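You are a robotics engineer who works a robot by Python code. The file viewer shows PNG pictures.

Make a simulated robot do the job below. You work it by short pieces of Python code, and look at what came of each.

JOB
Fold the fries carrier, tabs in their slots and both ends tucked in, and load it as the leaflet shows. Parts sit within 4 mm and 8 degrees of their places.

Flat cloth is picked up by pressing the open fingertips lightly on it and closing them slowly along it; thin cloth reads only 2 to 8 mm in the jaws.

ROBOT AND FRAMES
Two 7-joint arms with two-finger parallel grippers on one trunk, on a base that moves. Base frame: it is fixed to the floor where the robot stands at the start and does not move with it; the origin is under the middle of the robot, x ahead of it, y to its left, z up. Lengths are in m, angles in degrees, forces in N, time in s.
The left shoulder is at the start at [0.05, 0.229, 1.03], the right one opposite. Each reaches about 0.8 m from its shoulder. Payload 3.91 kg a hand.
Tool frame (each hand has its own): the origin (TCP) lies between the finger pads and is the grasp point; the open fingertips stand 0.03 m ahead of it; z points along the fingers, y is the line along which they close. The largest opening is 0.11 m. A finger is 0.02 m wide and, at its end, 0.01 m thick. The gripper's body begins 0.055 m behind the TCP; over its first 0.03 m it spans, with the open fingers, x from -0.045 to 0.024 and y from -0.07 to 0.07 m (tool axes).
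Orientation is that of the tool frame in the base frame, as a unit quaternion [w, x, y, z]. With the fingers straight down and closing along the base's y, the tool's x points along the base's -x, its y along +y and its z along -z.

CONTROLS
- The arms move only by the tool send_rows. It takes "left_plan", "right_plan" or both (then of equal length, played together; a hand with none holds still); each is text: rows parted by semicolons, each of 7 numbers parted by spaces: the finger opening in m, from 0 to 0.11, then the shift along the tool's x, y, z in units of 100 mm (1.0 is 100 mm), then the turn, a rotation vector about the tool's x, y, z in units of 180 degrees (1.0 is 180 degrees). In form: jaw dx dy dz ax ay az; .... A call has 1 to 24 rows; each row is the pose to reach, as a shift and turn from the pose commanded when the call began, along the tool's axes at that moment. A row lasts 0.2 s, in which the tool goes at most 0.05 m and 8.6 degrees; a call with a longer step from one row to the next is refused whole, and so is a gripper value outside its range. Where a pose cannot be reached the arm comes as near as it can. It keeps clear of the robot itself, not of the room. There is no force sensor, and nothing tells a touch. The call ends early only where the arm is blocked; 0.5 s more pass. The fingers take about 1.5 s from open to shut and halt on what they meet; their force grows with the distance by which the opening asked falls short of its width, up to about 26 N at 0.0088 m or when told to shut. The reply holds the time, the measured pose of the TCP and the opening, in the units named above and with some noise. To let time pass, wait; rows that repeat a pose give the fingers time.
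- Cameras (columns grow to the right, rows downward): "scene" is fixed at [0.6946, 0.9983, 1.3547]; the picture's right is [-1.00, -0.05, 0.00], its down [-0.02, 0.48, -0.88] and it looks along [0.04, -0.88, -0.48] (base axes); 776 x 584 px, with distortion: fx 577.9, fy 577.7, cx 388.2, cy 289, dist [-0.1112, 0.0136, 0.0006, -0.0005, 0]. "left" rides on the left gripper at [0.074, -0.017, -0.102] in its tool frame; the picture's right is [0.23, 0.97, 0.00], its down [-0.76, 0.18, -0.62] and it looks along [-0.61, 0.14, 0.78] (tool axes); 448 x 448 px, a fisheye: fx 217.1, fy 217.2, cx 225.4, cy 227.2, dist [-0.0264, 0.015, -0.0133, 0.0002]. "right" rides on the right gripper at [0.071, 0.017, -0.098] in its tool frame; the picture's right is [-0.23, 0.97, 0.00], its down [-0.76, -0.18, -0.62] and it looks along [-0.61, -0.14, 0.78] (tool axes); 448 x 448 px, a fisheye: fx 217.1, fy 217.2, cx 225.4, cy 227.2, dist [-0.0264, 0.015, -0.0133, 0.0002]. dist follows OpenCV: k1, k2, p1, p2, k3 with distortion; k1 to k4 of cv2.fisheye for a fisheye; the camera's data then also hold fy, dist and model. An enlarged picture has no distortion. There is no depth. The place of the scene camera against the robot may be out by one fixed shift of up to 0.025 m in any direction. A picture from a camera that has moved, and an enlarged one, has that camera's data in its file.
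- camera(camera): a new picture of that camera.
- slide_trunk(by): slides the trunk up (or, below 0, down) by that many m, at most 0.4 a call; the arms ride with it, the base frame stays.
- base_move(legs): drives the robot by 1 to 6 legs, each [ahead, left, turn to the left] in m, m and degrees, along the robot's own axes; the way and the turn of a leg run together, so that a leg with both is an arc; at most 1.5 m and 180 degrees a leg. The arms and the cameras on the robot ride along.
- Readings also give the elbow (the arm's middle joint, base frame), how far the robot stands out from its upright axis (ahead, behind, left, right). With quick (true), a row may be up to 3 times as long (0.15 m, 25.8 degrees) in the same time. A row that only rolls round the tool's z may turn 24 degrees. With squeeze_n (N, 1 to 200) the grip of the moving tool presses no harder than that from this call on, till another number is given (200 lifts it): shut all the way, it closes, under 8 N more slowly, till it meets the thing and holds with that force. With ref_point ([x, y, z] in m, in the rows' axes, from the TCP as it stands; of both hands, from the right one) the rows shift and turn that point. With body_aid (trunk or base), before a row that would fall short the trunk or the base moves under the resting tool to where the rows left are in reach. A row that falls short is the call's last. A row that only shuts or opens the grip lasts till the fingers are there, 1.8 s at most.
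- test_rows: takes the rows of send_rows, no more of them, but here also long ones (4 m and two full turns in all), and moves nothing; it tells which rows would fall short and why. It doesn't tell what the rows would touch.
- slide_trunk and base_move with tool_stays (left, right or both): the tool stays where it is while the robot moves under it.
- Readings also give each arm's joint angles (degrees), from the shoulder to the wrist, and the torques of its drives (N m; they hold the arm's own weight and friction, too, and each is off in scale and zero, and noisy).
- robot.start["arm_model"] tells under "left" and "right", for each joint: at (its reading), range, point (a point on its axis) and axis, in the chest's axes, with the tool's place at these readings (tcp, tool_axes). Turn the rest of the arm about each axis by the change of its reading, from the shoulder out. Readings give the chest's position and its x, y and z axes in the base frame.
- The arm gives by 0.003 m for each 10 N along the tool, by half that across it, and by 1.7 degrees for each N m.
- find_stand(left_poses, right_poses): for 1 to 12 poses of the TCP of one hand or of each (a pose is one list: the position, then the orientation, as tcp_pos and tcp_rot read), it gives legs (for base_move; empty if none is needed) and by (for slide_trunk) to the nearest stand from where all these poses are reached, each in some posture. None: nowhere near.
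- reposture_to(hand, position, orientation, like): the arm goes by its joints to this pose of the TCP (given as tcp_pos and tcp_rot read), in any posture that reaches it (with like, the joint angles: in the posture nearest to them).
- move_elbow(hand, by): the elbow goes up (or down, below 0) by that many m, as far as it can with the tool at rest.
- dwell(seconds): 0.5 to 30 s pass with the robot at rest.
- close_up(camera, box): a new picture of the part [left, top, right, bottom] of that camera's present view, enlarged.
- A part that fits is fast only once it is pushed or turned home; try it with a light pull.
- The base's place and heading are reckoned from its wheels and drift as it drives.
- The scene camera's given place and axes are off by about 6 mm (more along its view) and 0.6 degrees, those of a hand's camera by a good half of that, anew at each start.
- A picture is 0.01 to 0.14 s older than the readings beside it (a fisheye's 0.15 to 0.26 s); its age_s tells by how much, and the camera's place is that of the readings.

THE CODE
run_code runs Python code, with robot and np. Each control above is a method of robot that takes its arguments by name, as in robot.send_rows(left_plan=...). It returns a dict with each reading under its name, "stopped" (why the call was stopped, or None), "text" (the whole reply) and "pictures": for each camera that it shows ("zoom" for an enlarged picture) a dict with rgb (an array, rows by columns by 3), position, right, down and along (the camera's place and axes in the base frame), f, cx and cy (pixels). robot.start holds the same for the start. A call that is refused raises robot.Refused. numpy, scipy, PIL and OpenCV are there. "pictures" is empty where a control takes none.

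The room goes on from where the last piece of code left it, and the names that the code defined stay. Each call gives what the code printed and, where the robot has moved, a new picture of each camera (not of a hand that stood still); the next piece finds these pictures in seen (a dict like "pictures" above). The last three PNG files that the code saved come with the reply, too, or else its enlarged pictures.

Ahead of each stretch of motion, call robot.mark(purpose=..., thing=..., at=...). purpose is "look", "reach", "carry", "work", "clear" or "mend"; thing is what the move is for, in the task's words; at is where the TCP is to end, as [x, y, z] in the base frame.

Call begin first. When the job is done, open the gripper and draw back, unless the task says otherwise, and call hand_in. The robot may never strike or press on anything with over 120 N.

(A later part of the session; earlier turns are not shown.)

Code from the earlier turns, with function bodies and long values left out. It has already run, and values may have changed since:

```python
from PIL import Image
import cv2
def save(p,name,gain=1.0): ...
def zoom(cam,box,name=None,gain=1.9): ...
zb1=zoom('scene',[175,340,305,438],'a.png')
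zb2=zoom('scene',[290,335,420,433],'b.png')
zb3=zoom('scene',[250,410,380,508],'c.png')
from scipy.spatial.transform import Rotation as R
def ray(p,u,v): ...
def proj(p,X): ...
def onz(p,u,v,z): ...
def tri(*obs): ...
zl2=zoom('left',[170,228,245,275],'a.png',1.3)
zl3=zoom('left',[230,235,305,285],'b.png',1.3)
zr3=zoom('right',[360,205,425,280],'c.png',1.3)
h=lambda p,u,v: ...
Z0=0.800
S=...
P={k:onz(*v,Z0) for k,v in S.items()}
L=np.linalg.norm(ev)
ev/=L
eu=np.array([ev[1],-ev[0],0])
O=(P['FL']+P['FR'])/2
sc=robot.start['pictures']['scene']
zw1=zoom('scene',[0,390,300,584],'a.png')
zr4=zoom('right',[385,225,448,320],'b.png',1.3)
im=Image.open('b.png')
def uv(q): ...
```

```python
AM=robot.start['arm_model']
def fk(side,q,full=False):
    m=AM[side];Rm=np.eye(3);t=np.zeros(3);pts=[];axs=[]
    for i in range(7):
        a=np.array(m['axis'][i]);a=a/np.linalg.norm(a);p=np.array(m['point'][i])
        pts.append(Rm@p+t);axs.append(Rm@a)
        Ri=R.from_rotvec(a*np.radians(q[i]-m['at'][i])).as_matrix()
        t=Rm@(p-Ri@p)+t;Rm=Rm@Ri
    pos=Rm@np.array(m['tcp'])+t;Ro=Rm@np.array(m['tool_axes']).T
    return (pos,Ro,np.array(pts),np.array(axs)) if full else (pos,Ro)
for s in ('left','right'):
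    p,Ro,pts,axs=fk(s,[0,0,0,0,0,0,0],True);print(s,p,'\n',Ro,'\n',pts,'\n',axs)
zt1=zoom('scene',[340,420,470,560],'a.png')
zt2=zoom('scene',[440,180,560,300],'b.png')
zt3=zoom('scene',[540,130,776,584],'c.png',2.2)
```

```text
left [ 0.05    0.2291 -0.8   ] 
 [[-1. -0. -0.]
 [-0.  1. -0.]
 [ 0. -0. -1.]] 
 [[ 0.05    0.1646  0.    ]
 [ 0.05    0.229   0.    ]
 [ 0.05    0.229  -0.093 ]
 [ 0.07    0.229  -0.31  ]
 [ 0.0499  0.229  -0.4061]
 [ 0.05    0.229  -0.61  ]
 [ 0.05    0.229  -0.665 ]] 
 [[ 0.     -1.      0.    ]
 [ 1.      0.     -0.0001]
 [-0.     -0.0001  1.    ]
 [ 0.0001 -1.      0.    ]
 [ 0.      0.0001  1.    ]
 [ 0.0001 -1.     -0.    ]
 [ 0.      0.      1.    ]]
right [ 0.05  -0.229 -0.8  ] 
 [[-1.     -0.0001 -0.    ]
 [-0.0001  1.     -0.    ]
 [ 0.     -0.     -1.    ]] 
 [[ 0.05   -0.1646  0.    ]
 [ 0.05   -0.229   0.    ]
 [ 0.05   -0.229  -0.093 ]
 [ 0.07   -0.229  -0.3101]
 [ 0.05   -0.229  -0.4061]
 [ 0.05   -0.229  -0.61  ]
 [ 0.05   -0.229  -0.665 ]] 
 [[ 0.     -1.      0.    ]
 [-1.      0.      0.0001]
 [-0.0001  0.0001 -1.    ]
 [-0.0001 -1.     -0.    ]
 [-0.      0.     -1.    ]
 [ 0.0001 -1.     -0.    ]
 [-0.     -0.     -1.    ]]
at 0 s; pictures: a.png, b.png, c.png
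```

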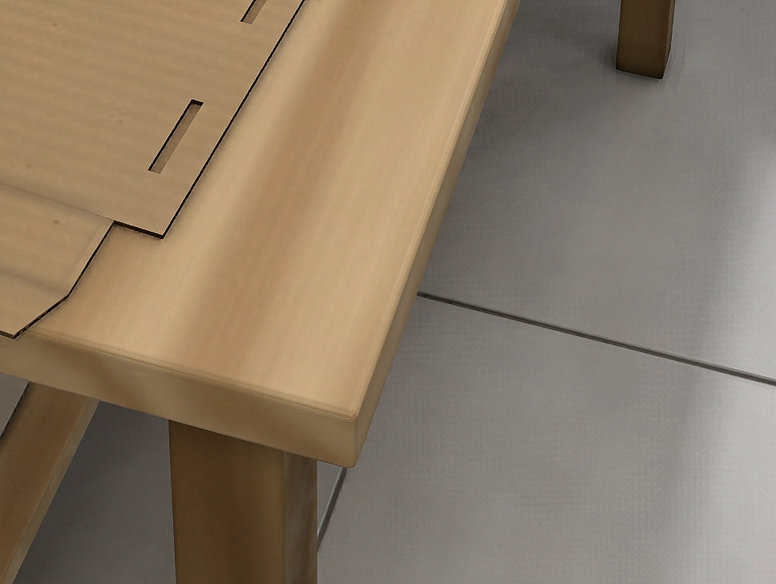

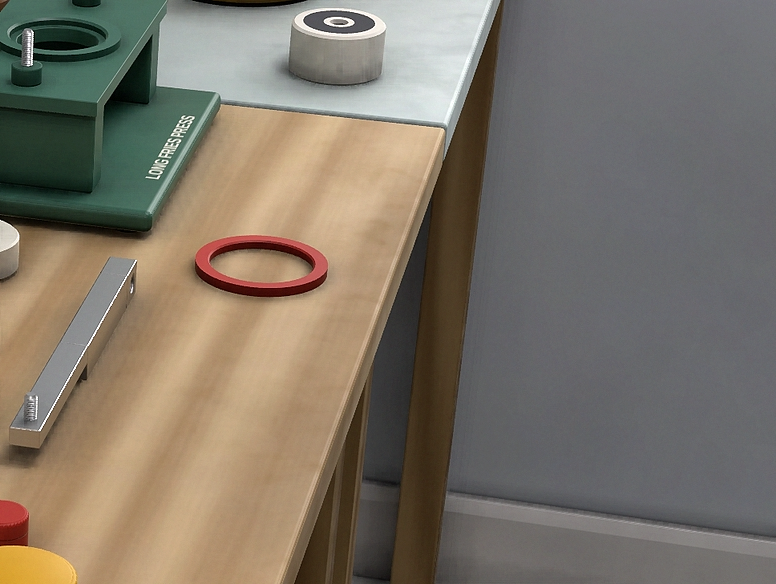

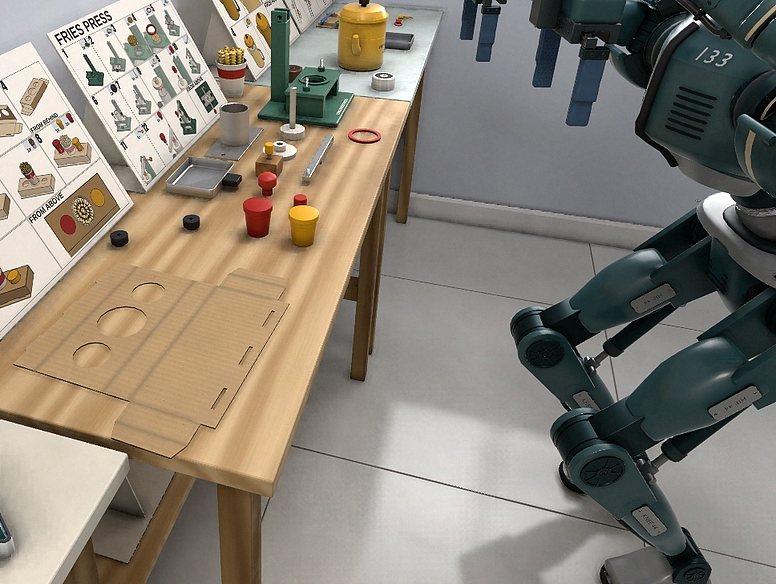

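```python
from scipy.optimize import least_squares
Cc=onz(zt1,358,415,0.7985);E1=onz(zt1,514,0,0.7985);E2=onz(zt2,444,128,0.7985);E3=onz(zt1,0,329,0.7985)
print(Cc,E1,E2,E3)
eb=(Cc-E2);eb/=np.linalg.norm(eb);ea=np.array([eb[1],-eb[0],0]);ez=np.array([0,0,1.])
print('normal',np.degrees(np.arctan2(ea[1],ea[0])),np.linalg.norm(Cc-E2))
def ab(q): return np.array([(q-Cc)@ea,(q-Cc)@eb])
def W(a,b,z): q=Cc+a*ea+b*eb;q[2]=z;return q
for k in ('FR','FL','BL','BR','flapL_t_f','flapL_t_b','flapR_t_f'): print(k,ab(P[k]))
print(ab(E1),ab(E3),ab(np.zeros(3)))
def Rz(d): return R.from_euler('z',d,degrees=True).as_matrix()
def elbow_ik(side,pos,Ro,phi):
    """all closed-form-ish solutions for a swivel angle; pos, Ro in chest frame"""
    sg=1 if side=='left' else -1
    Sh=np.array([0.05,0.229*sg,0]);Wr=pos-0.19*Ro[:,2]
    d=np.linalg.norm(Wr-Sh);l1=np.hypot(.31,.02);l2=np.hypot(.30,.02)
    if d>l1+l2-0.004 or d<0.15: return []
    n=(Wr-Sh)/d;x=(l1*l1-l2*l2+d*d)/(2*d);rr=np.sqrt(l1*l1-x*x)
    dn=np.array([0,0,-1.]);e1=dn-n*(dn@n);e1/=np.linalg.norm(e1);e2=np.cross(n,e1)*sg
    El=Sh+x*n+rr*(np.cos(phi)*e1+np.sin(phi)*e2)
    ua=(El-Sh)/l1;fa=(Wr-El)/l2;ax=np.cross(ua,fa);ax/=np.linalg.norm(ax) # elbow axis (=-y at zero)
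    uz=-R.from_rotvec(-ax*np.arctan2(.02,.31)).apply(ua);fz=-R.from_rotvec(ax*np.arctan2(.02,.30)).apply(fa)
    Ru=np.stack([np.cross(-ax,uz),-ax,uz],1);Rf=np.stack([np.cross(-ax,fz),-ax,fz],1)
    q4=np.degrees(np.arccos(np.clip(uz@fz,-1,1)))
    e=R.from_matrix(Ru).as_euler('YXZ',degrees=True)
    sh=[(-e[0],sg*e[1],sg*e[2]),(-(e[0]+180),sg*(180-e[1]),sg*(e[2]+180))]
    w=R.from_matrix(Rf.T@Ro@np.diag([-1,1,-1.])).as_euler('ZYZ',degrees=True)
    ws=[(sg*w[0],-w[1],sg*w[2]),(sg*(w[0]+180),w[1],sg*(w[2]+180))]
    out=[]
    for a in sh:
        for b in ws:
            q=np.array([*a,q4,*b]);q=(q+180)%360-180;out.append((q,El))
    return out
RNG=np.array(AM['left']['range'])
def margin(q): return np.minimum(q-RNG[:,0],RNG[:,1]-q).min()
for s in ('left','right'):
    p,Ro=fk(s,AM[s]['at'])
    best=min(((np.abs(q-AM[s]['at']).max(),ph,q) for ph in np.radians(np.arange(-180,180,1)) for q,_ in elbow_ik(s,p,Ro,ph)),key=lambda t:t[0]);print(s,best[0],np.degrees(best[1]),best[2])
```

```text
[0.7042 0.5482 0.7985] [0.6544 0.3702 0.7985] [ 0.4247 -0.5011  0.7985] [0.8124 0.5224 0.7985]
normal -14.913041783439061 1.0858560563979232
FR [ 0.0606 -0.2738]
FL [ 0.077  -0.0444]
BL [ 0.3387 -0.0646]
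BR [ 0.3232 -0.2929]
flapL_t_f [0.1055 0.0048]
flapL_t_b [ 0.1751 -0.0002]
flapR_t_f [ 0.0815 -0.3286]
[-0.0023 -0.1848] [0.1112 0.003 ] [-0.5394 -0.7109]
left 0.08593823620968521 88.0 [ 128.948    50.5597  -91.2359   95.9417  -60.4905  115.1234 -128.1318]
right 0.49208161033479314 82.0 [ 107.4399   26.9806  -69.8479   95.1602  -70.1032  115.4867 -104.4619]
at 0 s; pictures: none, as the robot has not moved
```

```python
C1,LB,LT,GF=0.106,0.0335,0.092,0.017
def chain(c1,c2,c3,g=GF):
    a1,a2,a3=np.radians([c1,c1+c2,c1+c2+c3])
    p1=np.array([C1,0]);p2=p1+LB*np.array([np.cos(a1),np.sin(a1)]);p3=p2+LT*np.array([np.cos(a2),np.sin(a2)])
    return p1,p2,p3,p3+g*np.array([np.cos(a3),np.sin(a3)]),a3
def Fpose(Ob,eu_,ev_,c,xsign,vt=0.120,g=GF):
    *_,pg,a3=chain(*c,g)
    pos=Ob+eu_*pg[0]+ez*pg[1]+ev_*vt
    x=xsign*(eu_*np.cos(a3)+ez*np.sin(a3));z=-ev_
    return pos,np.stack([x,np.cross(z,x),z],1)
def down(x): x=np.array(x,float);z=-ez;return np.stack([x,np.cross(z,x),z],1)
def chest(st,pos,Ro):
    Rr=Rz(st[2]);return Rr.T@(pos-np.array([st[0],st[1],st[3]])),Rr.T@Ro
PH=np.radians(np.arange(-10,121,10))
def clear(El,Wr,pos):
    c=1
    for t in np.linspace(0,1,5):
        p=El+(Wr-El)*t
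        c=min(c,(np.hypot((p[0]-0.0)/0.16,p[1]/0.16)-1)*0.16-0.06)
    return c
def pathscore(side,st,poses,maxstep=45):
    prev=None
    for pos,Ro in poses:
        p,Rc=chest(st,pos,Ro);Wr=p-0.19*Rc[:,2];cur=[]
        for ph in PH:
            for q,El in elbow_ik(side,p,Rc,ph):
                m=min(margin(q),clear(El,Wr,p)*400)
                if m>0: cur.append((q,m))
        if not cur: return -1,None
        if prev is None: prev=[(q,m,[q]) for q,m in cur];continue
        Q=np.array([a[0] for a in prev]);M=np.array([a[1] for a in prev]);nx=[]
        for q,m in cur:
            ok=np.abs(Q-q).max(1)<maxstep
            if ok.any():
                i=np.argmax(np.where(ok,M-0.01*np.abs(Q-q).sum(1),-1e9));nx.append((q,min(m,M[i]),prev[i][2]+[q]))
        if not nx: return -1,None
        prev=nx
    b=max(prev,key=lambda t:t[1]);return b[1],np.array(b[2])
O2=W(0.080,-0.295,0.80);eu2=eb.copy();ev2=-ea
cs=[(0,0,c) for c in (0,30,60,90)]+[(0,c,90) for c in (30,60,90)]+[(c,90,90) for c in (30,60,90)]
hold0=(O+0.06*eu-0.14*ev+0.03*ez,down(ev));hold1=(O2+0.06*eu2-0.14*ev2+0.03*ez,down(ev2))
a0=np.degrees(np.arctan2(ev[1],ev[0]));a1=np.degrees(np.arctan2(ev2[1],ev2[0]))
holds=[(hold0[0]+(hold1[0]-hold0[0])*t,down(Rz((a1-a0)*t)@ev)) for t in (0,.33,.66,1)]
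import time,itertools
t0=time.time();res=[]
for a,b,hd,tz in itertools.product((-0.50,-0.42,-0.34),(-0.6,-0.5,-0.4,-0.3),(0,15,30,45,60),(1.03,1.15)):
    q=W(a,b,0);st=(q[0],q[1],hd,tz)
    mr,_=pathscore('right',st,holds,60)
    if mr<0: continue
    for xs in (1,-1):
        ml,_=pathscore('left',st,[Fpose(O2,eu2,ev2,c,xs) for c in cs])
        if ml>0: res.append((round(min(ml,mr),1),round(ml,1),round(mr,1),a,b,hd,tz,xs))
    if time.time()-t0>100: print('cut');break
res.sort(reverse=True)
for r_ in res[:25]: print(r_)
```

```text
(np.float64(32.0), np.float64(32.5), np.float64(32.0), -0.34, -0.6, 45, 1.03, -1)
(np.float64(28.4), np.float64(28.4), np.float64(41.3), -0.34, -0.6, 45, 1.15, -1)
(np.float64(28.0), np.float64(28.0), np.float64(31.3), -0.42, -0.5, 45, 1.03, -1)
(np.float64(27.8), np.float64(27.8), np.float64(32.0), -0.42, -0.5, 30, 1.03, -1)
(np.float64(24.9), np.float64(24.9), np.float64(41.8), -0.42, -0.5, 45, 1.15, -1)
(np.float64(23.7), np.float64(32.1), np.float64(23.7), -0.42, -0.6, 45, 1.03, -1)
(np.float64(21.4), np.float64(21.4), np.float64(41.3), -0.34, -0.6, 45, 1.15, 1)
(np.float64(21.4), np.float64(21.4), np.float64(25.9), -0.34, -0.6, 60, 1.03, -1)
(np.float64(21.3), np.float64(28.0), np.float64(21.3), -0.42, -0.5, 30, 1.15, -1)
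(np.float64(20.2), np.float64(20.2), np.float64(28.6), -0.5, -0.4, 30, 1.03, -1)
(np.float64(19.2), np.float64(19.2), np.float64(41.8), -0.42, -0.5, 45, 1.15, 1)
(np.float64(18.5), np.float64(18.5), np.float64(21.3), -0.42, -0.5, 30, 1.15, 1)
(np.float64(16.5), np.float64(16.5), np.float64(27.5), -0.5, -0.5, 45, 1.03, -1)
(np.float64(15.3), np.float64(15.3), np.float64(28.7), -0.42, -0.5, 60, 1.03, -1)
(np.float64(10.3), np.float64(10.3), np.float64(28.7), -0.42, -0.5, 60, 1.03, 1)
(np.float64(10.0), np.float64(10.0), np.float64(41.5), -0.34, -0.5, 30, 1.15, 1)
(np.float64(10.0), np.float64(10.0), np.float64(41.5), -0.34, -0.5, 30, 1.15, -1)
(np.float64(10.0), np.float64(10.0), np.float64(33.4), -0.34, -0.5, 45, 1.15, 1)
(np.float64(10.0), np.float64(10.0), np.float64(33.4), -0.34, -0.5, 45, 1.15, -1)
(np.float64(10.0), np.float64(10.0), np.float64(32.9), -0.34, -0.5, 30, 1.03, -1)
(np.float64(10.0), np.float64(10.0), np.float64(28.0), -0.34, -0.5, 45, 1.03, -1)
(np.float64(10.0), np.float64(10.0), np.float64(22.4), -0.34, -0.5, 60, 1.15, 1)
(np.float64(10.0), np.float64(10.0), np.float64(22.4), -0.34, -0.5, 60, 1.15, -1)
(np.float64(10.0), np.float64(10.0), np.float64(16.7), -0.34, -0.5, 60, 1.03, -1)
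(np.float64(8.6), np.float64(8.6), np.float64(23.7), -0.42, -0.6, 45, 1.03, 1)
at 0 s; pictures: none, as the robot has not moved
```

```python
np.set_printoptions(precision=1)
for a,b,hd,tz in ((-0.39,-0.54,40,1.08),(-0.38,-0.56,38,1.10)):
    q=W(a,b,0);st=(q[0],q[1],hd,tz);print(np.round(st,3).tolist())
    for xs in (1,-1):
        ml,Q=pathscore('left',st,[Fpose(O2,eu2,ev2,c,xs) for c in cs]);print('xs',xs,ml);print(Q)
    mr,Q=pathscore('right',st,holds,60);print(mr);print(Q)
np.set_printoptions(precision=4)
```

```text
[0.188, 0.127, 40.0, 1.08]
xs 1 12.612458969407385
[[ 38.9  18.5 -53.4  66.6 151.4 -21.1 158.4]
 [ 31.   11.2 -34.5  68.7 115.1 -28.3 150.3]
 [ 27.4   6.6 -26.1  71.3 101.3 -32.9 127. ]
 [ 26.4   6.7 -26.7  73.4  99.5 -31.9  99. ]
 [ 25.4   7.6 -27.6  84.2  84.3 -30.6  87.3]
 [ 23.2   7.8 -30.8  94.3  68.4 -29.1  74.6]
 [ 20.1   7.8 -36.1 101.2  53.8 -26.4  58.4]
 [ 17.5   7.9 -42.6 105.8  37.3 -23.7  43.1]
 [ 14.9   8.4 -49.2 105.4  22.9 -18.3  24.9]
 [ 12.8   8.8 -53.6 100.1  12.9 -10.4   2.8]]
xs -1 33.77421730399265
[[ 55.   24.3 -84.7  66.6  38.9  22.7 113. ]
 [ 55.6  25.2 -84.7  68.7  40.7  21.3  81.6]
 [ 55.9  25.9 -84.9  71.3  44.3  19.9  48.1]
 [ 55.9  26.3 -85.4  73.4  48.9  19.   13.4]
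 [ 51.8  28.3 -74.6  84.2  46.3   7.5 -19. ]
 [ 45.5  27.  -65.9  94.3   5.3  -3.9 -13.9]
 [ 45.3  26.2 -70.2 101.2 -19.7 -12.2 -19.8]
 [ 45.3  24.2 -75.8 105.8 -29.  -20.3 -42.1]
 [ 44.2  21.4 -82.5 105.4 -41.8 -25.8 -62. ]
 [ 41.9  19.  -87.6 100.1 -56.8 -27.8 -79.2]]
35.049411552389245
[[  92.9   52.1 -104.8   94.5  -89.2   77.4   11.1]
 [  91.6   48.  -103.4   83.4  -87.5   78.   -27.1]
 [  90.3   42.9 -102.1   70.5  -85.8   78.8  -65.9]
 [  88.7   35.9 -100.9   54.1  -83.9   80.  -107.4]]
[0.193, 0.105, 38.0, 1.1]
xs 1 10.28022788941837
[[ 37.1  20.1 -50.   62.5 153.7 -25.9 154.5]
 [ 29.9  12.8 -30.7  64.9 120.3 -32.1 143.6]
 [ 24.9   3.1 -13.6  67.7  96.8 -41.6 122.1]
 [ 23.7   3.1 -14.2  70.   95.6 -40.7  93.7]
 [ 21.6   3.4 -15.5  81.8  84.2 -39.3  78.8]
 [ 18.1   3.3 -19.   92.6  72.9 -37.1  61.9]
 [ 13.7   3.4 -24.4 100.   63.5 -33.2  40.7]
 [  9.9   4.  -31.  105.   53.4 -28.5  19.4]
 [  6.5   5.2 -37.4 104.6  48.6 -21.2  -8.3]
 [  4.5   6.  -41.3  99.   59.9 -13.5 -51.6]]
xs -1 38.706590199563095
[[ 57.9  26.5 -93.1  62.5  47.7  30.1 110.2]
 [ 58.6  27.5 -93.2  64.9  49.4  28.8  78.7]
 [ 52.9  28.2 -82.2  67.7  35.6  23.6  55.2]
 [ 46.6  27.5 -71.4  70.   17.8  19.6  35.8]
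 [ 41.6  28.6 -60.5  81.8 -15.5  10.3  34.3]
 [ 41.7  30.3 -62.4  92.6 -55.    1.   44.8]
 [ 49.6  32.3 -77.7 100.  -54.3 -13.2  19.9]
 [ 50.   30.1 -83.2 105.  -48.  -21.7 -17.9]
 [ 49.   26.7 -89.6 104.6 -54.3 -28.6 -44.1]
 [ 46.5  23.3 -94.4  99.  -65.5 -32.1 -64.9]]
36.185926475339784
[[  89.4   44.6 -103.7   89.1  -90.2   75.9   11.5]
 [  88.5   40.5 -102.5   77.4  -88.2   76.6  -27.2]
 [  87.4   35.1 -101.4   63.7  -86.2   77.5  -66.7]
 [  85.9   27.  -100.4   44.9  -83.9   78.8 -109.6]]
at 0 s; pictures: none, as the robot has not moved
```

```python
for i in range(3):
    r=robot.camera(camera='right');print(r.keys() if i==0 else '',r['text'][:300]);p=r['pictures']['right'];print(p['position'],p['along'])
def big(z,name,s=2,gain=1.3,marks=None):
    a=np.clip(z['rgb'].astype(float)*gain,0,255).astype(np.uint8)
    a=cv2.resize(a,None,fx=s,fy=s,interpolation=cv2.INTER_CUBIC)
    if marks is not None:
        for u,v in proj(z,np.array(marks)):
            if np.isfinite(u) and abs(u)<5000 and abs(v)<5000: cv2.drawMarker(a,(int(round((u+.5)*s-.5)),int(round((v+.5)*s-.5))),(0,255,0),cv2.MARKER_CROSS,9,1)
    Image.fromarray(a).save(name)
def pose(r,side):
    q=r[side+'_tcp_rot'];return np.array(r[side+'_tcp_pos'],float),R.from_quat([q[1],q[2],q[3],q[0]]).as_matrix()
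def tips(pos,Ro,op):
    return [pos+Ro@np.array([x,s*(op/2+t),0.03]) for s in(-1,1) for x in(-.01,.01) for t in (0,.01)]
pr=pose(robot.start,'right');pl=pose(robot.start,'left')
fr1=zoom('right',[115,185,190,260]);fr2=zoom('right',[275,160,350,235])
fl1=zoom('left',[95,155,170,230]);fl2=zoom('left',[265,185,340,260])
big(fr1,'a.png',1,1.8,tips(*pr,.11));big(fr2,'b.png',1,1.8,tips(*pr,.11));big(fl1,'c.png',1,1.8,tips(*pl,.11));big(fl2,'d.png',1,1.8,tips(*pl,.11))
ims=[np.array(Image.open(n+'.png')) for n in 'abcd']
import os
for n in 'abcd': os.remove(n+'.png')
Image.fromarray(np.vstack([np.hstack(ims[:2]),np.hstack(ims[2:])])).save('f.png')
```

```text
dict_keys(['stopped', 'text', 'taken', 'pictures']) taken
[ 0.3341 -0.0831  1.1649] [ 0.6071 -0.1418 -0.7818]
 taken
[ 0.3341 -0.0831  1.1649] [ 0.6071 -0.1418 -0.7818]
 taken
[ 0.3341 -0.0831  1.1649] [ 0.6071 -0.1418 -0.7818]
at 0 s; pictures: f.png
```

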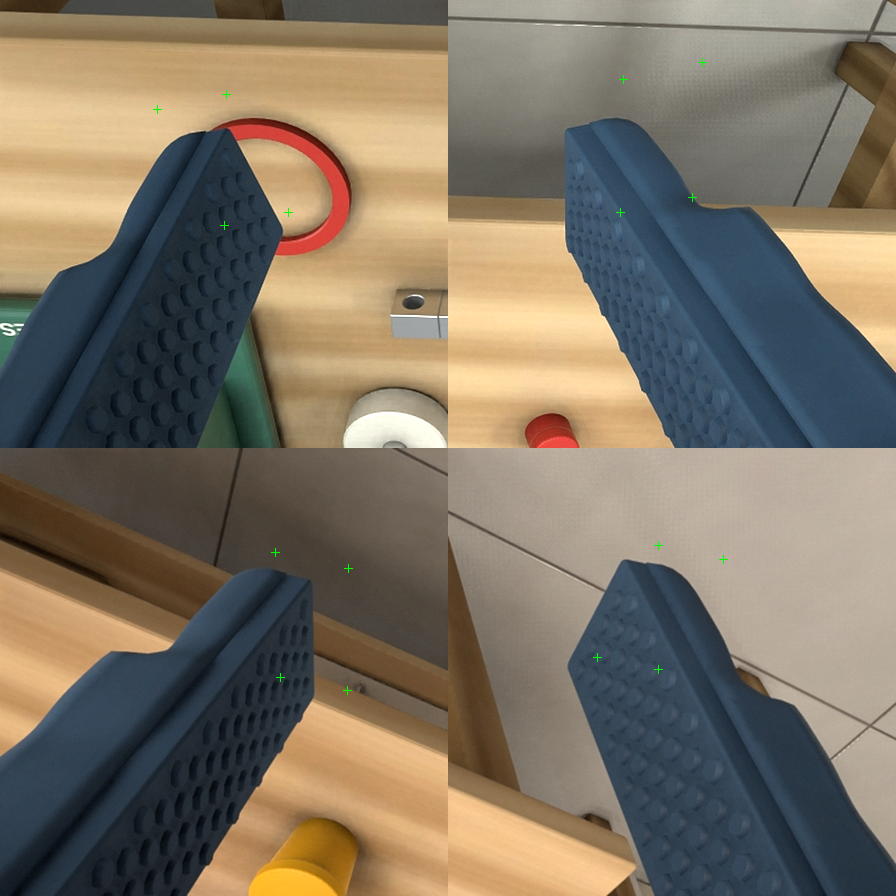

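```python
from scipy.spatial.transform import Slerp
from scipy.interpolate import PchipInterpolator
LOG=[]
CMD={}
def sync(r,sides=('left','right')):
    for s in sides:
        p,Ro=pose(r,s);CMD[s]=[p,Ro,float(r[s+'_opening'])]
def quat(Ro): q=R.from_matrix(Ro).as_quat();return [float(q[3]),float(q[0]),float(q[1]),float(q[2])]
def rows(side,wps,base=None):
    p0,R0,_=base or CMD[side];out=[]
    for p,Ro,j in wps:
        d=R0.T@(np.array(p)-p0)*10;rv=R.from_matrix(R0.T@Ro).as_rotvec()/np.pi
        out.append(' '.join(f'{x:.5f}' for x in (j,*d,*rv)))
    return '; '.join(out)
def path(side,keys,v=0.035,w=7.0,n=None,ease=True,start=None):
    """smooth path through key poses (pos,Rot,jaw); v m per row, w deg per row at the peak"""
    ks=[tuple(start or CMD[side])]+[tuple(k) for k in keys]
    Ps=np.array([k[0] for k in ks],float);Rs=R.from_matrix(np.array([k[1] for k in ks]));Js=np.array([k[2] for k in ks],float)
    seg=[max(np.linalg.norm(Ps[i+1]-Ps[i])/v,np.degrees((Rs[i].inv()*Rs[i+1]).magnitude())/w,1e-3) for i in range(len(ks)-1)]
    s=np.r_[0,np.cumsum(seg)];T=s[-1]
    fP=PchipInterpolator(s,Ps) if len(ks)>2 else (lambda x:Ps[0]+(Ps[1]-Ps[0])*x/T)
    sl=Slerp(s,Rs)
    N=n or max(1,int(np.ceil(T+(1.5 if ease and T>1 else 0))))
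    while True:
        vel=np.ones(N)
        if ease and N>=3: vel[0]=vel[-1]=0.45
        if ease and N>=7: vel[0]=vel[-1]=0.35;vel[1]=vel[-2]=0.75
        t=np.minimum(np.cumsum(vel)/vel.sum()*T,T)
        wp=[(np.array(fP(x)),sl(x).as_matrix(),float(np.interp(x,s,Js))) for x in t]
        al=[ks[0]]+wp
        if all(np.linalg.norm(al[i+1][0]-al[i][0])<0.0495 and np.degrees(R.from_matrix(al[i][1].T@al[i+1][1]).magnitude())<8.5 for i in range(N)): return wp
        N+=1
def brief(r,sides=('left','right')):
    print('t',r['t'],'stopped',r['stopped'])
    for s in sides:
        p,Ro=pose(r,s);c=CMD[s]
        print(s,'pos',p,'err mm',np.round((p-c[0])*1000,1),'rot err',np.round(np.degrees(R.from_matrix(Ro@c[1].T).as_rotvec()),2),'open',r[s+'_opening'],'\n   q',r[s+'_joint angles'],'tau',r[s+'_joint torques'])
def go(left=None,right=None,show=True,**kw):
    global last
    W_={s:list(w) for s,w in (('left',left),('right',right)) if w}
    N=max(len(w) for w in W_.values())
    for w in W_.values(): w+=[w[-1]]*(N-len(w))
    nch=int(np.ceil(N/24));sz=int(np.ceil(N/nch))
    for i in range(0,N,sz):
        r=robot.send_rows(**{s+'_plan':rows(s,w[i:i+sz]) for s,w in W_.items()},**kw)
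        for s,w in W_.items(): CMD[s]=list(w[i:i+sz][-1])
        last=r;LOG.append(r)
        if r['stopped']: print('STOPPED',r['stopped'],r['text']);break
    if show: brief(r,tuple(W_))
    return r
def test(left=None,right=None):
    kw={}
    for s,w in (('left',left),('right',right)):
        if w: kw[s+'_plan']=rows(s,w)
    return robot.test_rows(**kw)['text']
robot.mark(purpose='reach',thing='fries carrier blank',at=[0.741,0.225,0.83])
th=39;d=Rz(-th/2)@np.array([0.19,0.115,0])/np.sinc(th/360)
r=robot.base_move(legs=[[float(d[0]),float(d[1]),th]]);print(r['text'])
```

```text
t: 2.3
left_tcp_pos: [0.338, 0.5627, 1.1101]
left_tcp_rot: [0.0, -0.338, 0.941, 0.0]
left_opening: 0.1099
left_joint angles: [128.9, 50.6, -91.1, 95.9, -60.5, 115.2, -128.1]
left_joint torques: [13.33, -4.92, 7.34, -3.57, -0.09, 0.1, -0.13]
left_elbow: [0.0718, 0.6068, 1.1656]
right_tcp_pos: [0.57, 0.2971, 1.0679]
right_tcp_rot: [-0.001, -0.339, 0.941, 0.0]
right_opening: 0.11
right_joint angles: [107.8, 27.1, -70.3, 95.1, -69.8, 115.2, -104.6]
right_joint torques: [10.85, -0.02, 5.46, -2.2, 0.0, -0.14, -0.04]
right_elbow: [0.6678, 0.0437, 1.1246]
trunk travel left (down, up): [-0.25, 0.253]
robot x, y, heading: [0.193, 0.1144, 39.8]
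stands out: [0.449, 0.295, 0.518, 0.421]
chest position: [0.1964, 0.1148, 1.0303]
chest axes: [[0.7712, 0.6366, 0.0003], [-0.6366, 0.7712, 0.0003], [-0.0001, -0.0004, 1.0]]
at 2 s; pictures: scene, right, left
```

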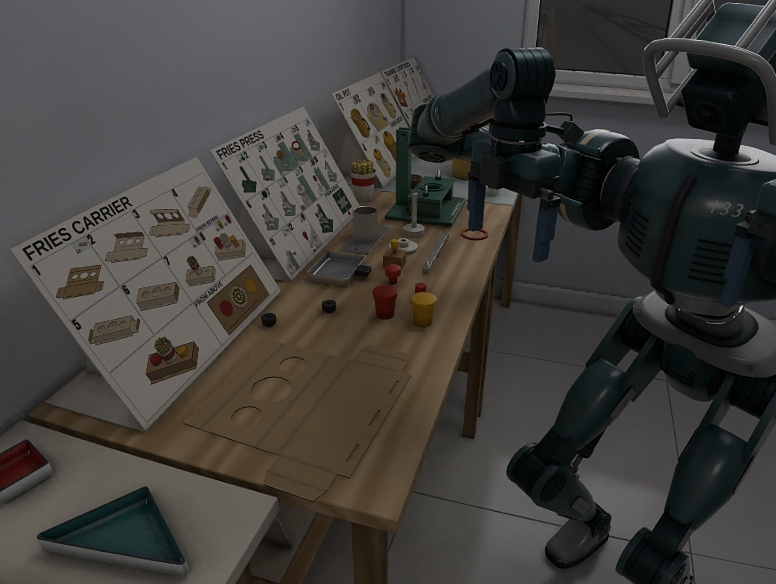

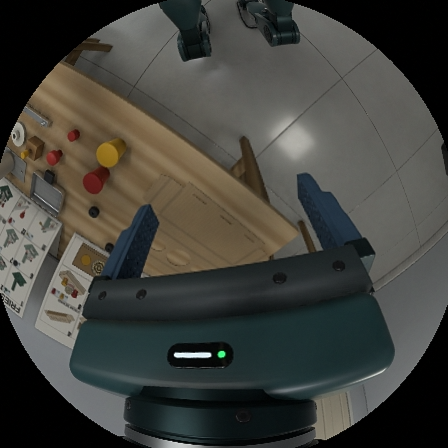

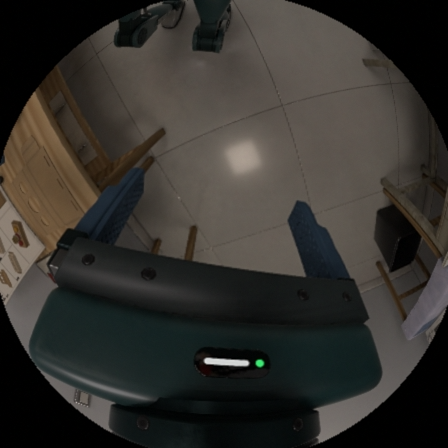

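```python
last=r;sync(r);r_st1=r
zR1=zoom('right',[148,165,248,265]);big(zR1,'a.png')
zR2=zoom('right',[205,190,305,290]);big(zR2,'b.png')
zL1=zoom('left',[0,105,100,225]);big(zL1,'c.png')
```

```text
at 2 s; pictures: a.png, b.png, c.png
```

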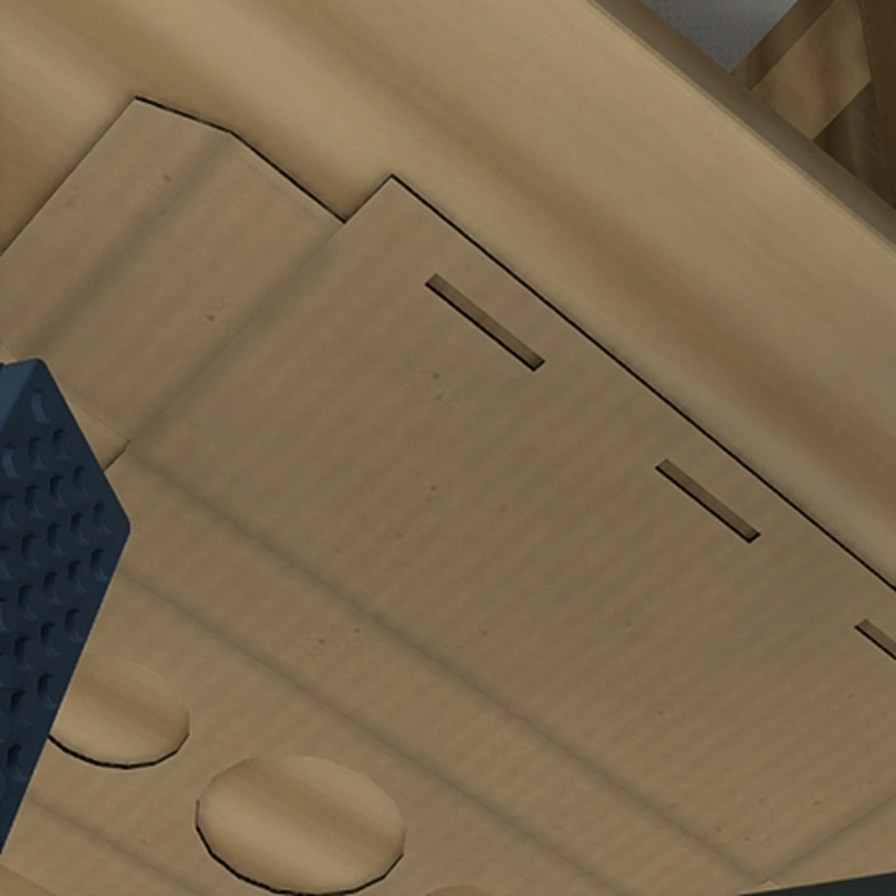

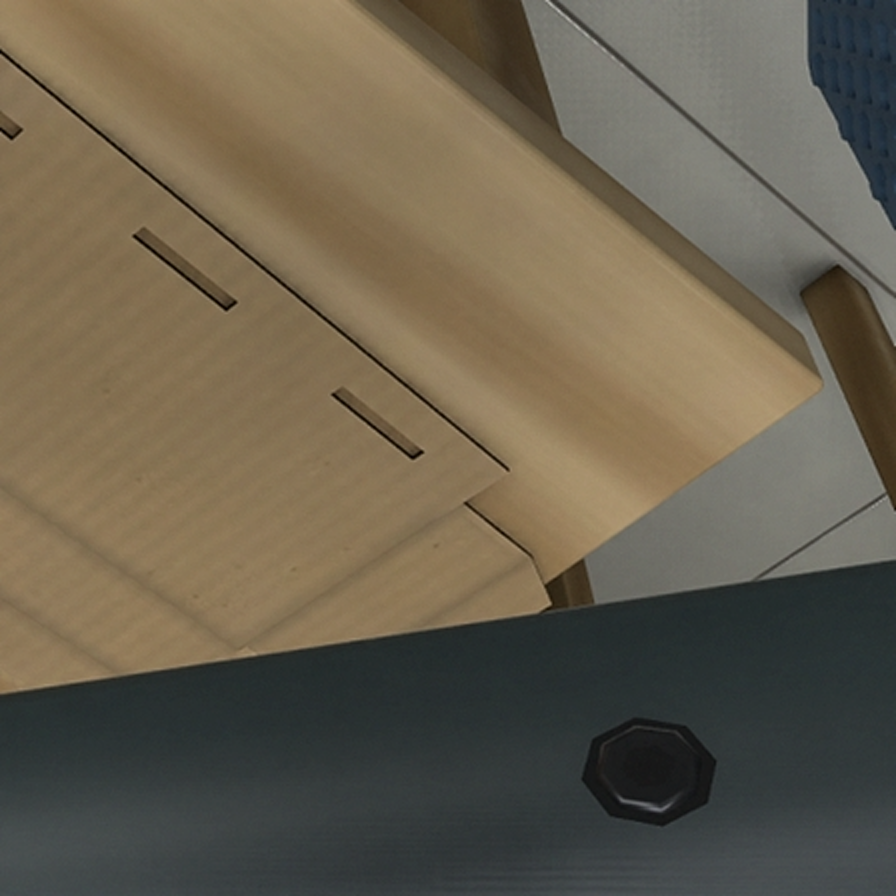

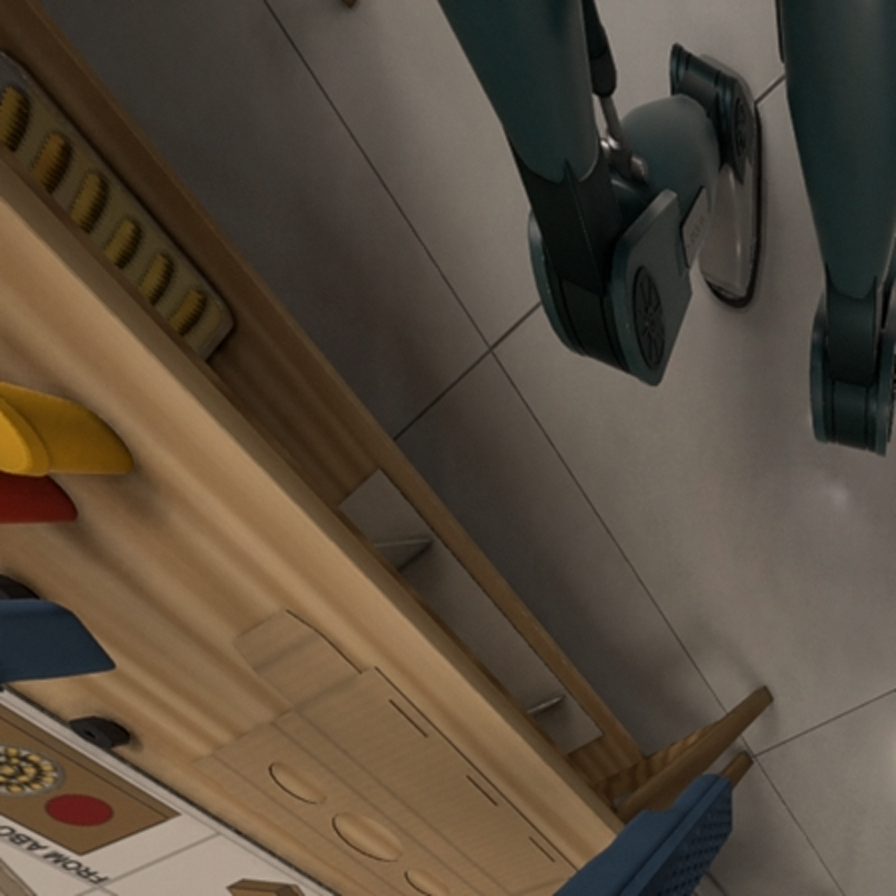

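```python
zs1=zoom('scene',[450,180,580,278]);big(zs1,'a.png',1.5,2.6,tips(*pose(r_st1,'right'),.11))
zs2=zoom('scene',[670,230,776,330]);big(zs2,'b.png',1.5,2.6,tips(*pose(r_st1,'left'),.11))
zL2=zoom('left',[10,135,80,215]);big(zL2,'c.png',2,1.6)
```

```text
at 2 s; pictures: a.png, b.png, c.png
```

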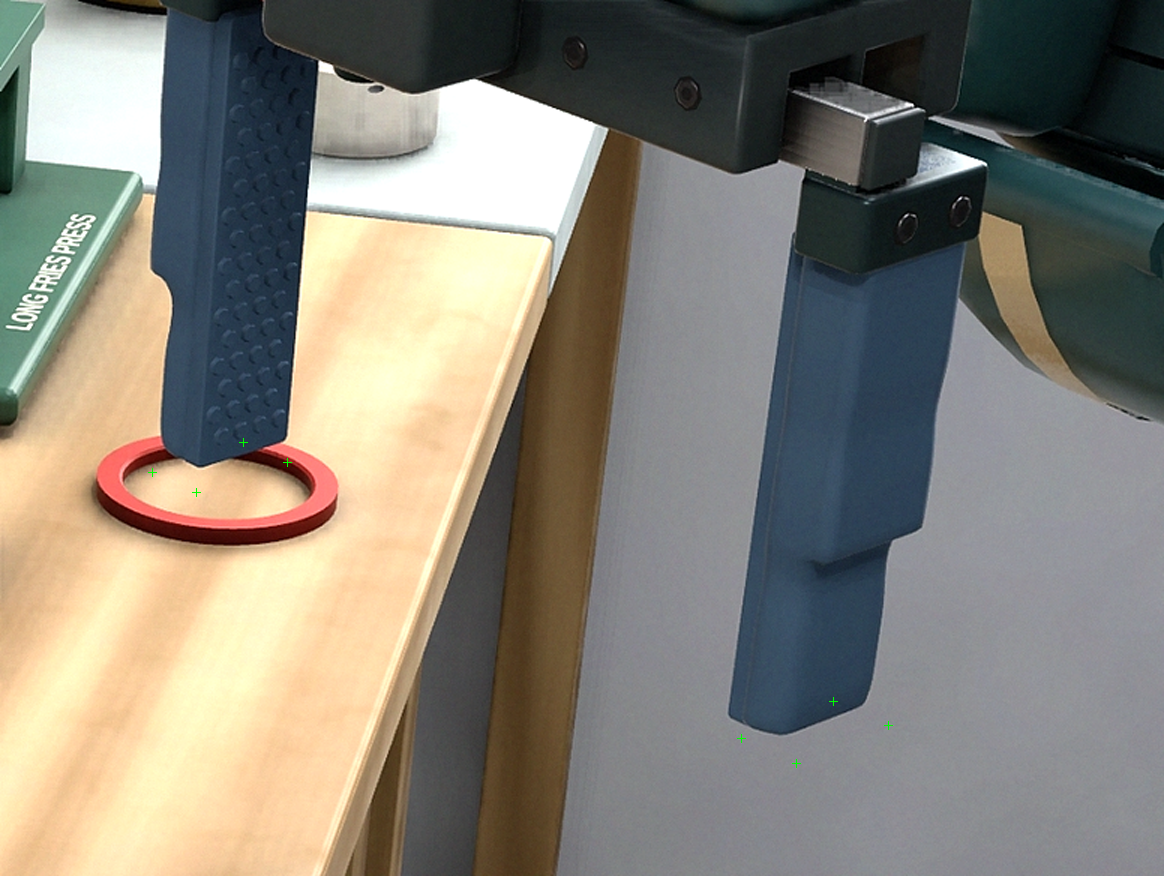

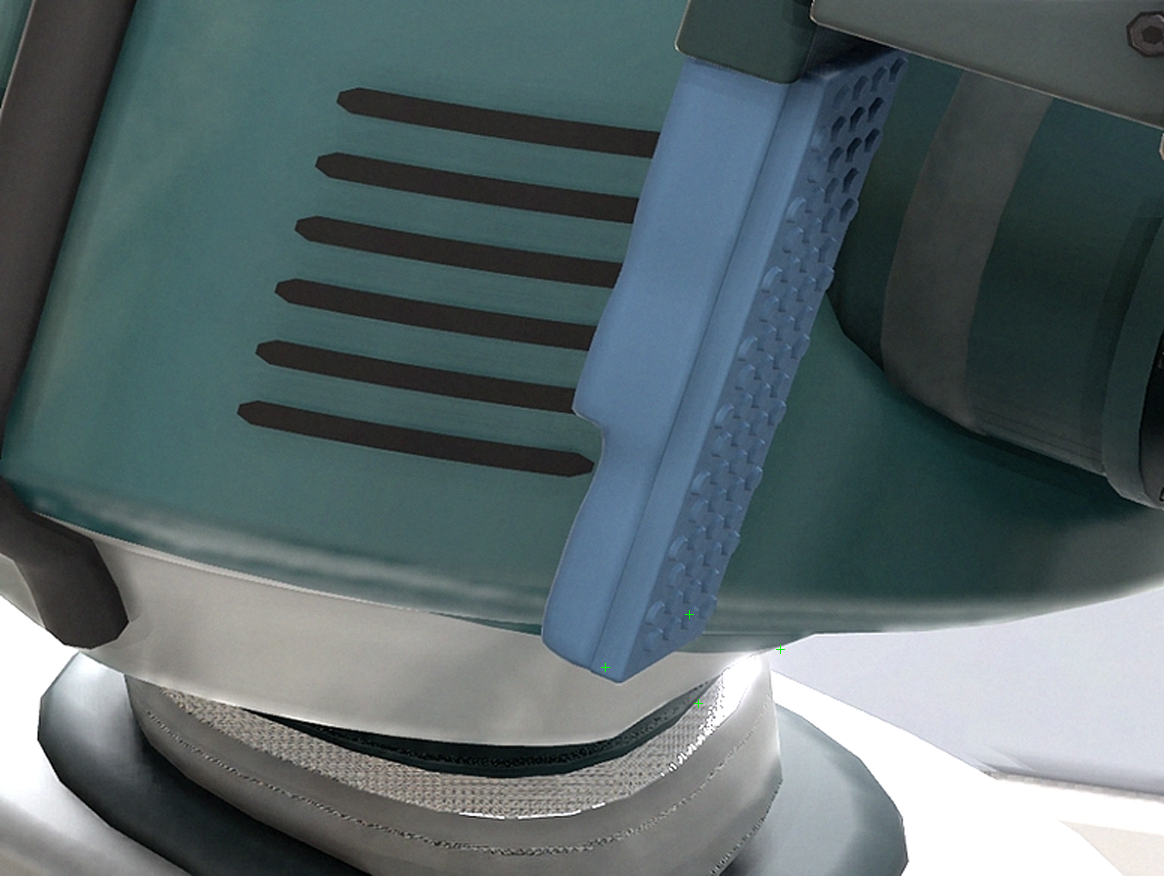

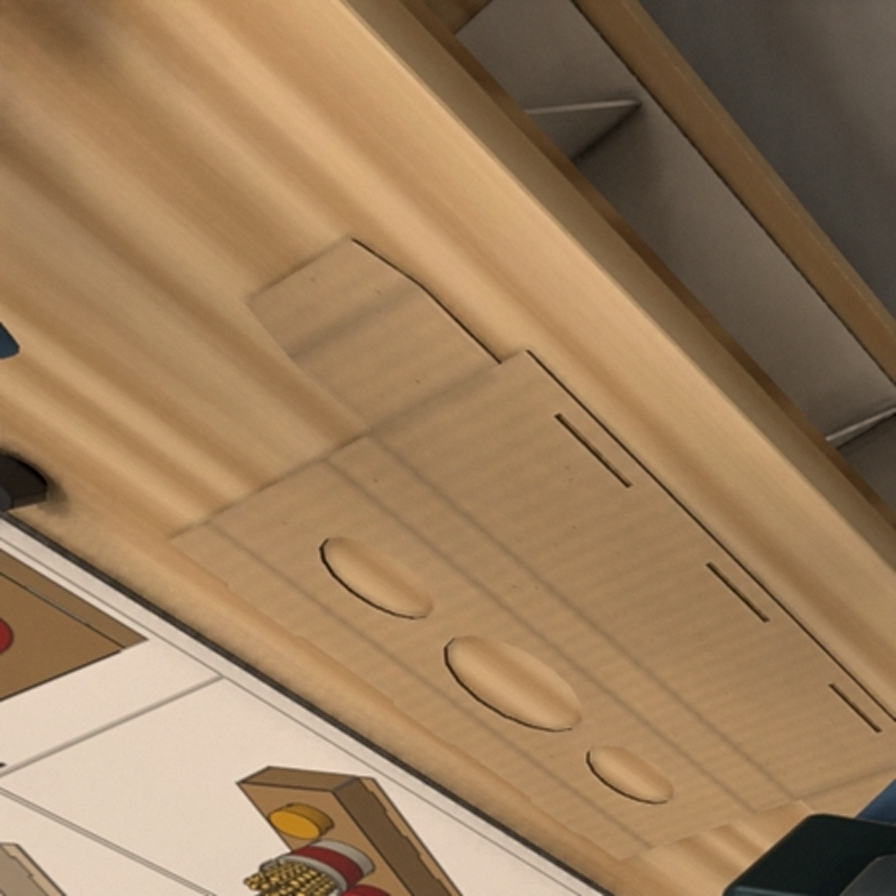

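```python
def camR(p):
    M=np.stack([p['right'],p['down'],p['along']],1);U,_,Vt=np.linalg.svd(M);return U@Vt
def moved(p,dt,dr,Tw=None):
    Rc=camR(p);pos=p['position']+Rc@dt;Rc=Rc@R.from_rotvec(dr).as_matrix()
    if Tw is not None: pos=Tw[0]@pos+Tw[1];Rc=Tw[0]@Rc
    q=dict(p);q.update(position=pos,right=Rc[:,0],down=Rc[:,1],along=Rc[:,2]);return q
# blank features (mm, u,v), symmetric
BF={'FR':(0,-115),'FL':(0,115),'notchR':(17,-115.5),'notchL':(17,115.5),'flapR_c_f':(16.7,-147),'flapL_c_f':(16.7,147),'flapR_t_f':(24.8,-167),'flapL_t_f':(24.8,167),
'flapR_t_b':(94.6,-167),'flapL_t_b':(94.6,167),'flapR_c_b':(102.5,-147),'flapL_c_b':(102.5,147),'BL':(263,115),'BR':(263,-115),
'slotR_rf':(11.9,-92.4),'slotR_rb':(16.1,-92.4),'slotR_lb':(16.1,-58.2),'slotR_lf':(11.9,-58.2),'slotM_rf':(11.9,-17.1),'slotM_rb':(16.1,-17.1),'slotM_lb':(16.1,17.1),'slotM_lf':(11.9,17.1),
'slotL_rf':(11.9,58.2),'slotL_rb':(16.1,58.2),'slotL_lb':(16.1,92.4),'slotL_lf':(11.9,92.4)}
hs=lambda p,u,v,s=1.5:(p,(u+.5)/s-.5,(v+.5)/s-.5)
OB=[] # (cam, stand, viewid, feature, (pic,u,v), sigma px)
for k in BF: OB.append(('scene',None,None,('b',0,k),S[k],1.5))
for k,o in pts.items() if isinstance(pts,dict) else []: pass
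for k,l,r_ in [('FR',h(zl2,427,315),h(zr3,246,269)),('FL',h(zl3,487,558),h(zr3,820,322)),('notchR',h(zl2,390,359),h(zr3,215,304)),('flapR_t_f',h(zl2,166,293),h(zr3,72,309)),('slotR_lb',h(zl2,608,455),h(zr3,362,316)),('slotL_lb',h(zl3,381,562),h(zr3,730,349))]:
    OB.append(('left',0,'l0',('b',0,k),l,1.0));OB.append(('right',0,'r0',('b',0,k),r_,1.0))
OB.append(('right',0,'r0',('b',0,'BL'),h(zr3,318,726),2.0));OB.append(('left',0,'l0',('b',0,'flapR_t_b'),h(zl2,39,479),1.5))
for k,o in {'FR':h(zR1,392,178),'notchR':h(zR1,345,223),'flapR_t_f':h(zR1,135,99),'flapR_c_f':h(zR1,231,133),'slotR_rb':h(zR1,425,285),'slotR_lb':h(zR1,535,371),'slotM_rb':h(zR1,655,468),'slotM_lb':h(zR1,751,543),
  'FL':h(zR2,509,471),'notchL':h(zR2,465,503),'slotL_rb':h(zR2,332,395),'slotL_lb':h(zR2,414,459),'flapL_t_f':h(zR2,551,604)}.items(): OB.append(('right',1,'r1',('b',0,k),o,1.0))
for k,o in {'FR':h(zL2,526,351),'notchR':h(zL2,499,363),'flapR_t_f':h(zL2,351,240),'BR':h(zL2,171,541),'slotR_rb':h(zL2,555,416),'slotR_lb':h(zL2,628,487),'slotL_lb':h(zL2,878,732),'BL':h(zL2,620,859)}.items(): OB.append(('left',1,'l1',('b',0,k),o,1.5))
VP={'l0':pl,'r0':pr,'r1':pose(r_st1,'right'),'l1':pose(r_st1,'left')}
# finger pad corners: ('f',viewid,xsign,ysign,opening)
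for cam,vid,o,xs_,ys in [('right','r0',(fr1,228,128),1,-1),('right','r0',(fr1,283,232),-1,-1),('right','r0',(fr2,119,128),1,1),('right','r0',(fr2,119,247),-1,1),
   ('left','l0',(fl1,313,132),1,-1),('left','l0',(fl1,314,247),-1,-1),('left','l0',(fl2,178,112),1,1),('left','l0',(fl2,120,218),-1,1)]:
    OB.append((cam,0,vid,('f',vid,xs_,ys,.11),o,2.0))
for vid,o,xs_,ys in [('r1',hs(zs1,201,467),-1,-1),('r1',hs(zs1,286,440),1,-1),('r1',hs(zs1,728,715),-1,1),('l1',hs(zs2,621,683),-1,-1),('l1',hs(zs2,702,634),1,-1)]:
    OB.append(('scene',None,None,('f',vid,xs_,ys,.11),o,2.0))
VST={'l0':0,'r0':0,'r1':1,'l1':1}
def solve(OB,verbose=True,extra=None):
    par={};pri={}
    def add(n,x0,s): par[n]=np.array(x0,float);pri[n]=(np.array(x0,float),np.array(s,float))
    d=np.radians
    add('scene',[0]*6,[.012]*3+[d(.5)]*3);add('left',[0]*6,[.003]*3+[d(.35)]*3);add('right',[0]*6,[.003]*3+[d(.35)]*3)
    for st in set(VST.values()):
        if st!=CURST: add(('st',st),[0,0,0],[.008,.008,d(.8)])
    for v in VP: add(('v',v),[0]*6,[.0007]*3+[d(.12)]*3)
    for b,x0 in BP.items(): add(('b',b),x0,[.1,.1,1])
    add('z',[0.8],[.05]);add('scale',[1],[.05]);add('fin',[.009,.0005,0.03],[.0007,.0005,.0005])
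    names=list(par);idx=np.cumsum([0]+[len(par[n]) for n in names])
    def un(x): return {n:x[idx[i]:idx[i+1]] for i,n in enumerate(names)}
    def Tv(X,v):
        p0=VP[v][0];dv=X[('v',v)];Rv=R.from_rotvec(dv[3:]).as_matrix();t=p0+dv[:3]-Rv@p0
        st=VST[v]
        if st!=CURST:
            s=X[('st',st)];Rs=R.from_rotvec([0,0,s[2]]).as_matrix();return Rs@Rv,Rs@t+np.array([s[0],s[1],0])
        return Rv,t
    def resid(X):
        out=[];T={v:Tv(X,v) for v in VP}
        for cam,st,vid,f,(p,u,v),sg in OB:
            q=moved(p,X[cam][:3],X[cam][3:],T[vid] if vid else None)
            if f[0]=='b':
                b=X[('b',f[1])];uu,vv=np.array(BF[f[2]])*X['scale'][0]/1000;c,s=np.cos(b[2]),np.sin(b[2])
                Pw=np.array([b[0]+c*uu-s*vv,b[1]+s*uu+c*vv,X['z'][0]])
            else:
                p0,R0=VP[f[1]];fn=X['fin'];Pw=T[f[1]][0]@(p0+R0@np.array([f[2]*fn[0],f[3]*(f[4]/2+fn[1]),fn[2]]))+T[f[1]][1]
            out.append((proj(q,Pw)[0]-(u,v))/sg)
        return np.array(out)
    def fun(x):
        X=un(x);return np.r_[resid(X).ravel(),np.concatenate([(X[n]-pri[n][0])/pri[n][1] for n in names])]
    x0=np.concatenate([par[n] for n in names]);sc_=np.concatenate([pri[n][1] for n in names])
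    s=least_squares(fun,x0,x_scale=np.minimum(sc_,.01),loss='soft_l1',f_scale=2.0,max_nfev=15);X=un(s.x);sd=un(np.sqrt(np.diag(np.linalg.inv(s.jac.T@s.jac))))
    if verbose:
        for n in names: print(n,X[n],'+-',sd[n])
        rs=resid(X);print('rms',np.sqrt((rs**2).mean()))
        for o,e in zip(OB,rs):
            if np.abs(e).max()>2: print(o[0],o[2],o[3],e)
    return X
CURST=1;BP={0:[O[0],O[1],np.radians(-19)]}
t0=time.time();X=solve(OB);print(time.time()-t0)
```

```text
scene [ 0.0074  0.0028 -0.0137 -0.0036 -0.0106 -0.008 ] +- [0.0024 0.0011 0.0021 0.0012 0.0027 0.0017]
left [ 0.005  -0.0021 -0.0002 -0.0041 -0.0016 -0.0039] +- [0.0004 0.0006 0.0008 0.0028 0.0023 0.0018]
right [ 0.0029 -0.0034 -0.0111 -0.0014  0.0038 -0.0019] +- [0.0004 0.0006 0.0008 0.0026 0.0023 0.002 ]
('st', 0) [0.0034 0.0018 0.0116] +- [0.0018 0.0026 0.0031]
('v', 'l0') [-0.     -0.0002  0.0001 -0.0001 -0.0004 -0.0005] +- [0.0007 0.0007 0.0007 0.0018 0.0019 0.0019]
('v', 'r0') [ 0.0001  0.0002  0.0002  0.0006 -0.0005  0.0007] +- [0.0007 0.0007 0.0007 0.0018 0.0019 0.0019]
('v', 'r1') [-0.0003 -0.0003 -0.     -0.0003 -0.0002 -0.0013] +- [0.0007 0.0007 0.0006 0.0017 0.0018 0.002 ]
('v', 'l1') [ 0.0003  0.0002 -0.0003  0.0001 -0.0005  0.0005] +- [0.0007 0.0007 0.0006 0.0019 0.0018 0.0018]
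('b', 0) [ 0.7286  0.393  -0.3198] +- [0.0011 0.001  0.0028]
z [0.8028] +- [0.0012]
scale [0.995] +- [0.0028]
fin [0.0096 0.0004 0.0301] +- [0.0001 0.0002 0.0005]
rms 0.5533478239298996
scene None ('b', 0, 'BR') [ 2.1153 -1.5372]
right r0 ('f', 'r0', -1, 1, 0.11) [ 1.5564 -2.0223]
2.028841495513916
at 2 s; pictures: none, as the robot has not moved
```

```python
def cor(p,cam): return moved(p,X[cam][:3],X[cam][3:])
def cs_(p): return cor(p,'scene')
ZT=X['z'][0]-0.0015
Cc=onz(cs_(zt1),358,415,ZT-.001);E2=onz(cs_(zt2),444,128,ZT-.001)
eb=(Cc-E2);eb/=np.linalg.norm(eb);ea=np.array([eb[1],-eb[0],0]);print(Cc,np.degrees(np.arctan2(ea[1],ea[0])))
print('corner by right cam',onz(*h(cor(zR2,'right'),822,383),ZT-.001))
def bframe(b,z):
    e1=np.array([np.cos(b[2]),np.sin(b[2]),0]);return np.array([b[0],b[1],z]),e1,np.cross(ez,e1)
O,eu,ev=bframe(X[('b',0)],X['z'][0])
HU,HV=0.0595,-0.145
hp=O+HU*eu+HV*ev+0.03*ez;print(hp)
robot.mark(purpose='reach',thing='right end flap of the fries carrier',at=hp.round(3).tolist())
p0=CMD['right'][0]
mid=(p0*0.3+hp*0.7);mid[2]=0.93
wp=path('right',[(mid,down(Rz(45)@ev),0.075),(hp+0.018*ez,down(ev),0.06)],w=8.0)
print(len(wp),test(right=wp))
```

```text
[0.701  0.5628 0.8003] -14.196702413446467
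corner by right cam [0.7007 0.5616 0.8003]
[0.7395 0.2366 0.8328]
20 every row is in reach
at 2 s; pictures: scene
```

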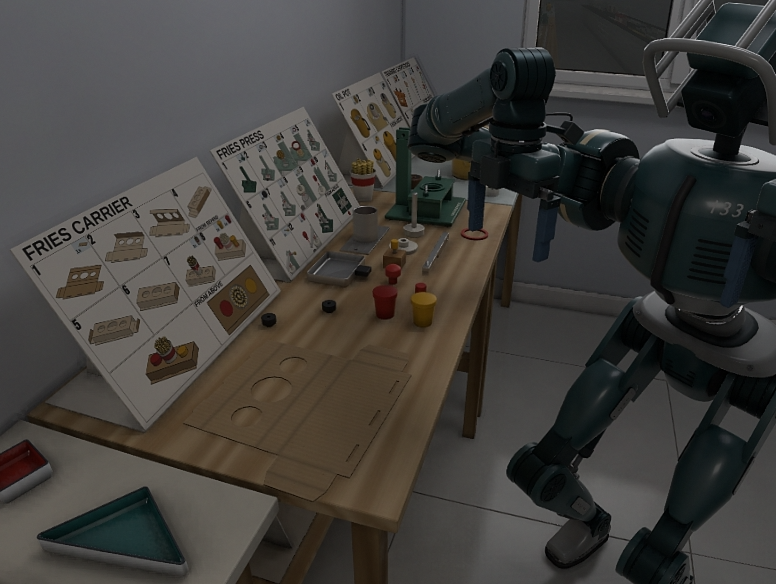

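```python
r=go(right=wp);r_h=r
zR3=zoom('right',[150,140,300,290]);big(zR3,'a.png')
zR4=zoom('right',[110,20,350,200]);big(zR4,'b.png')
zs3=zoom('scene',[315,300,445,398]);big(zs3,'c.png',1.5,2.2)
```

```text
t 6.7 stopped None
right pos [0.741  0.235  0.8503] err mm [ 1.5 -1.6 -0.5] rot err [-0.09 -0.07 -0.23] open 0.06 
   q [108.0, 46.7, -113.1, 93.6, -78.3, 79.7, 11.4] tau [11.4, -1.37, 6.14, -2.08, 0.02, -0.15, -0.12]
at 7 s; pictures: scene, right, a.png, b.png, c.png
```

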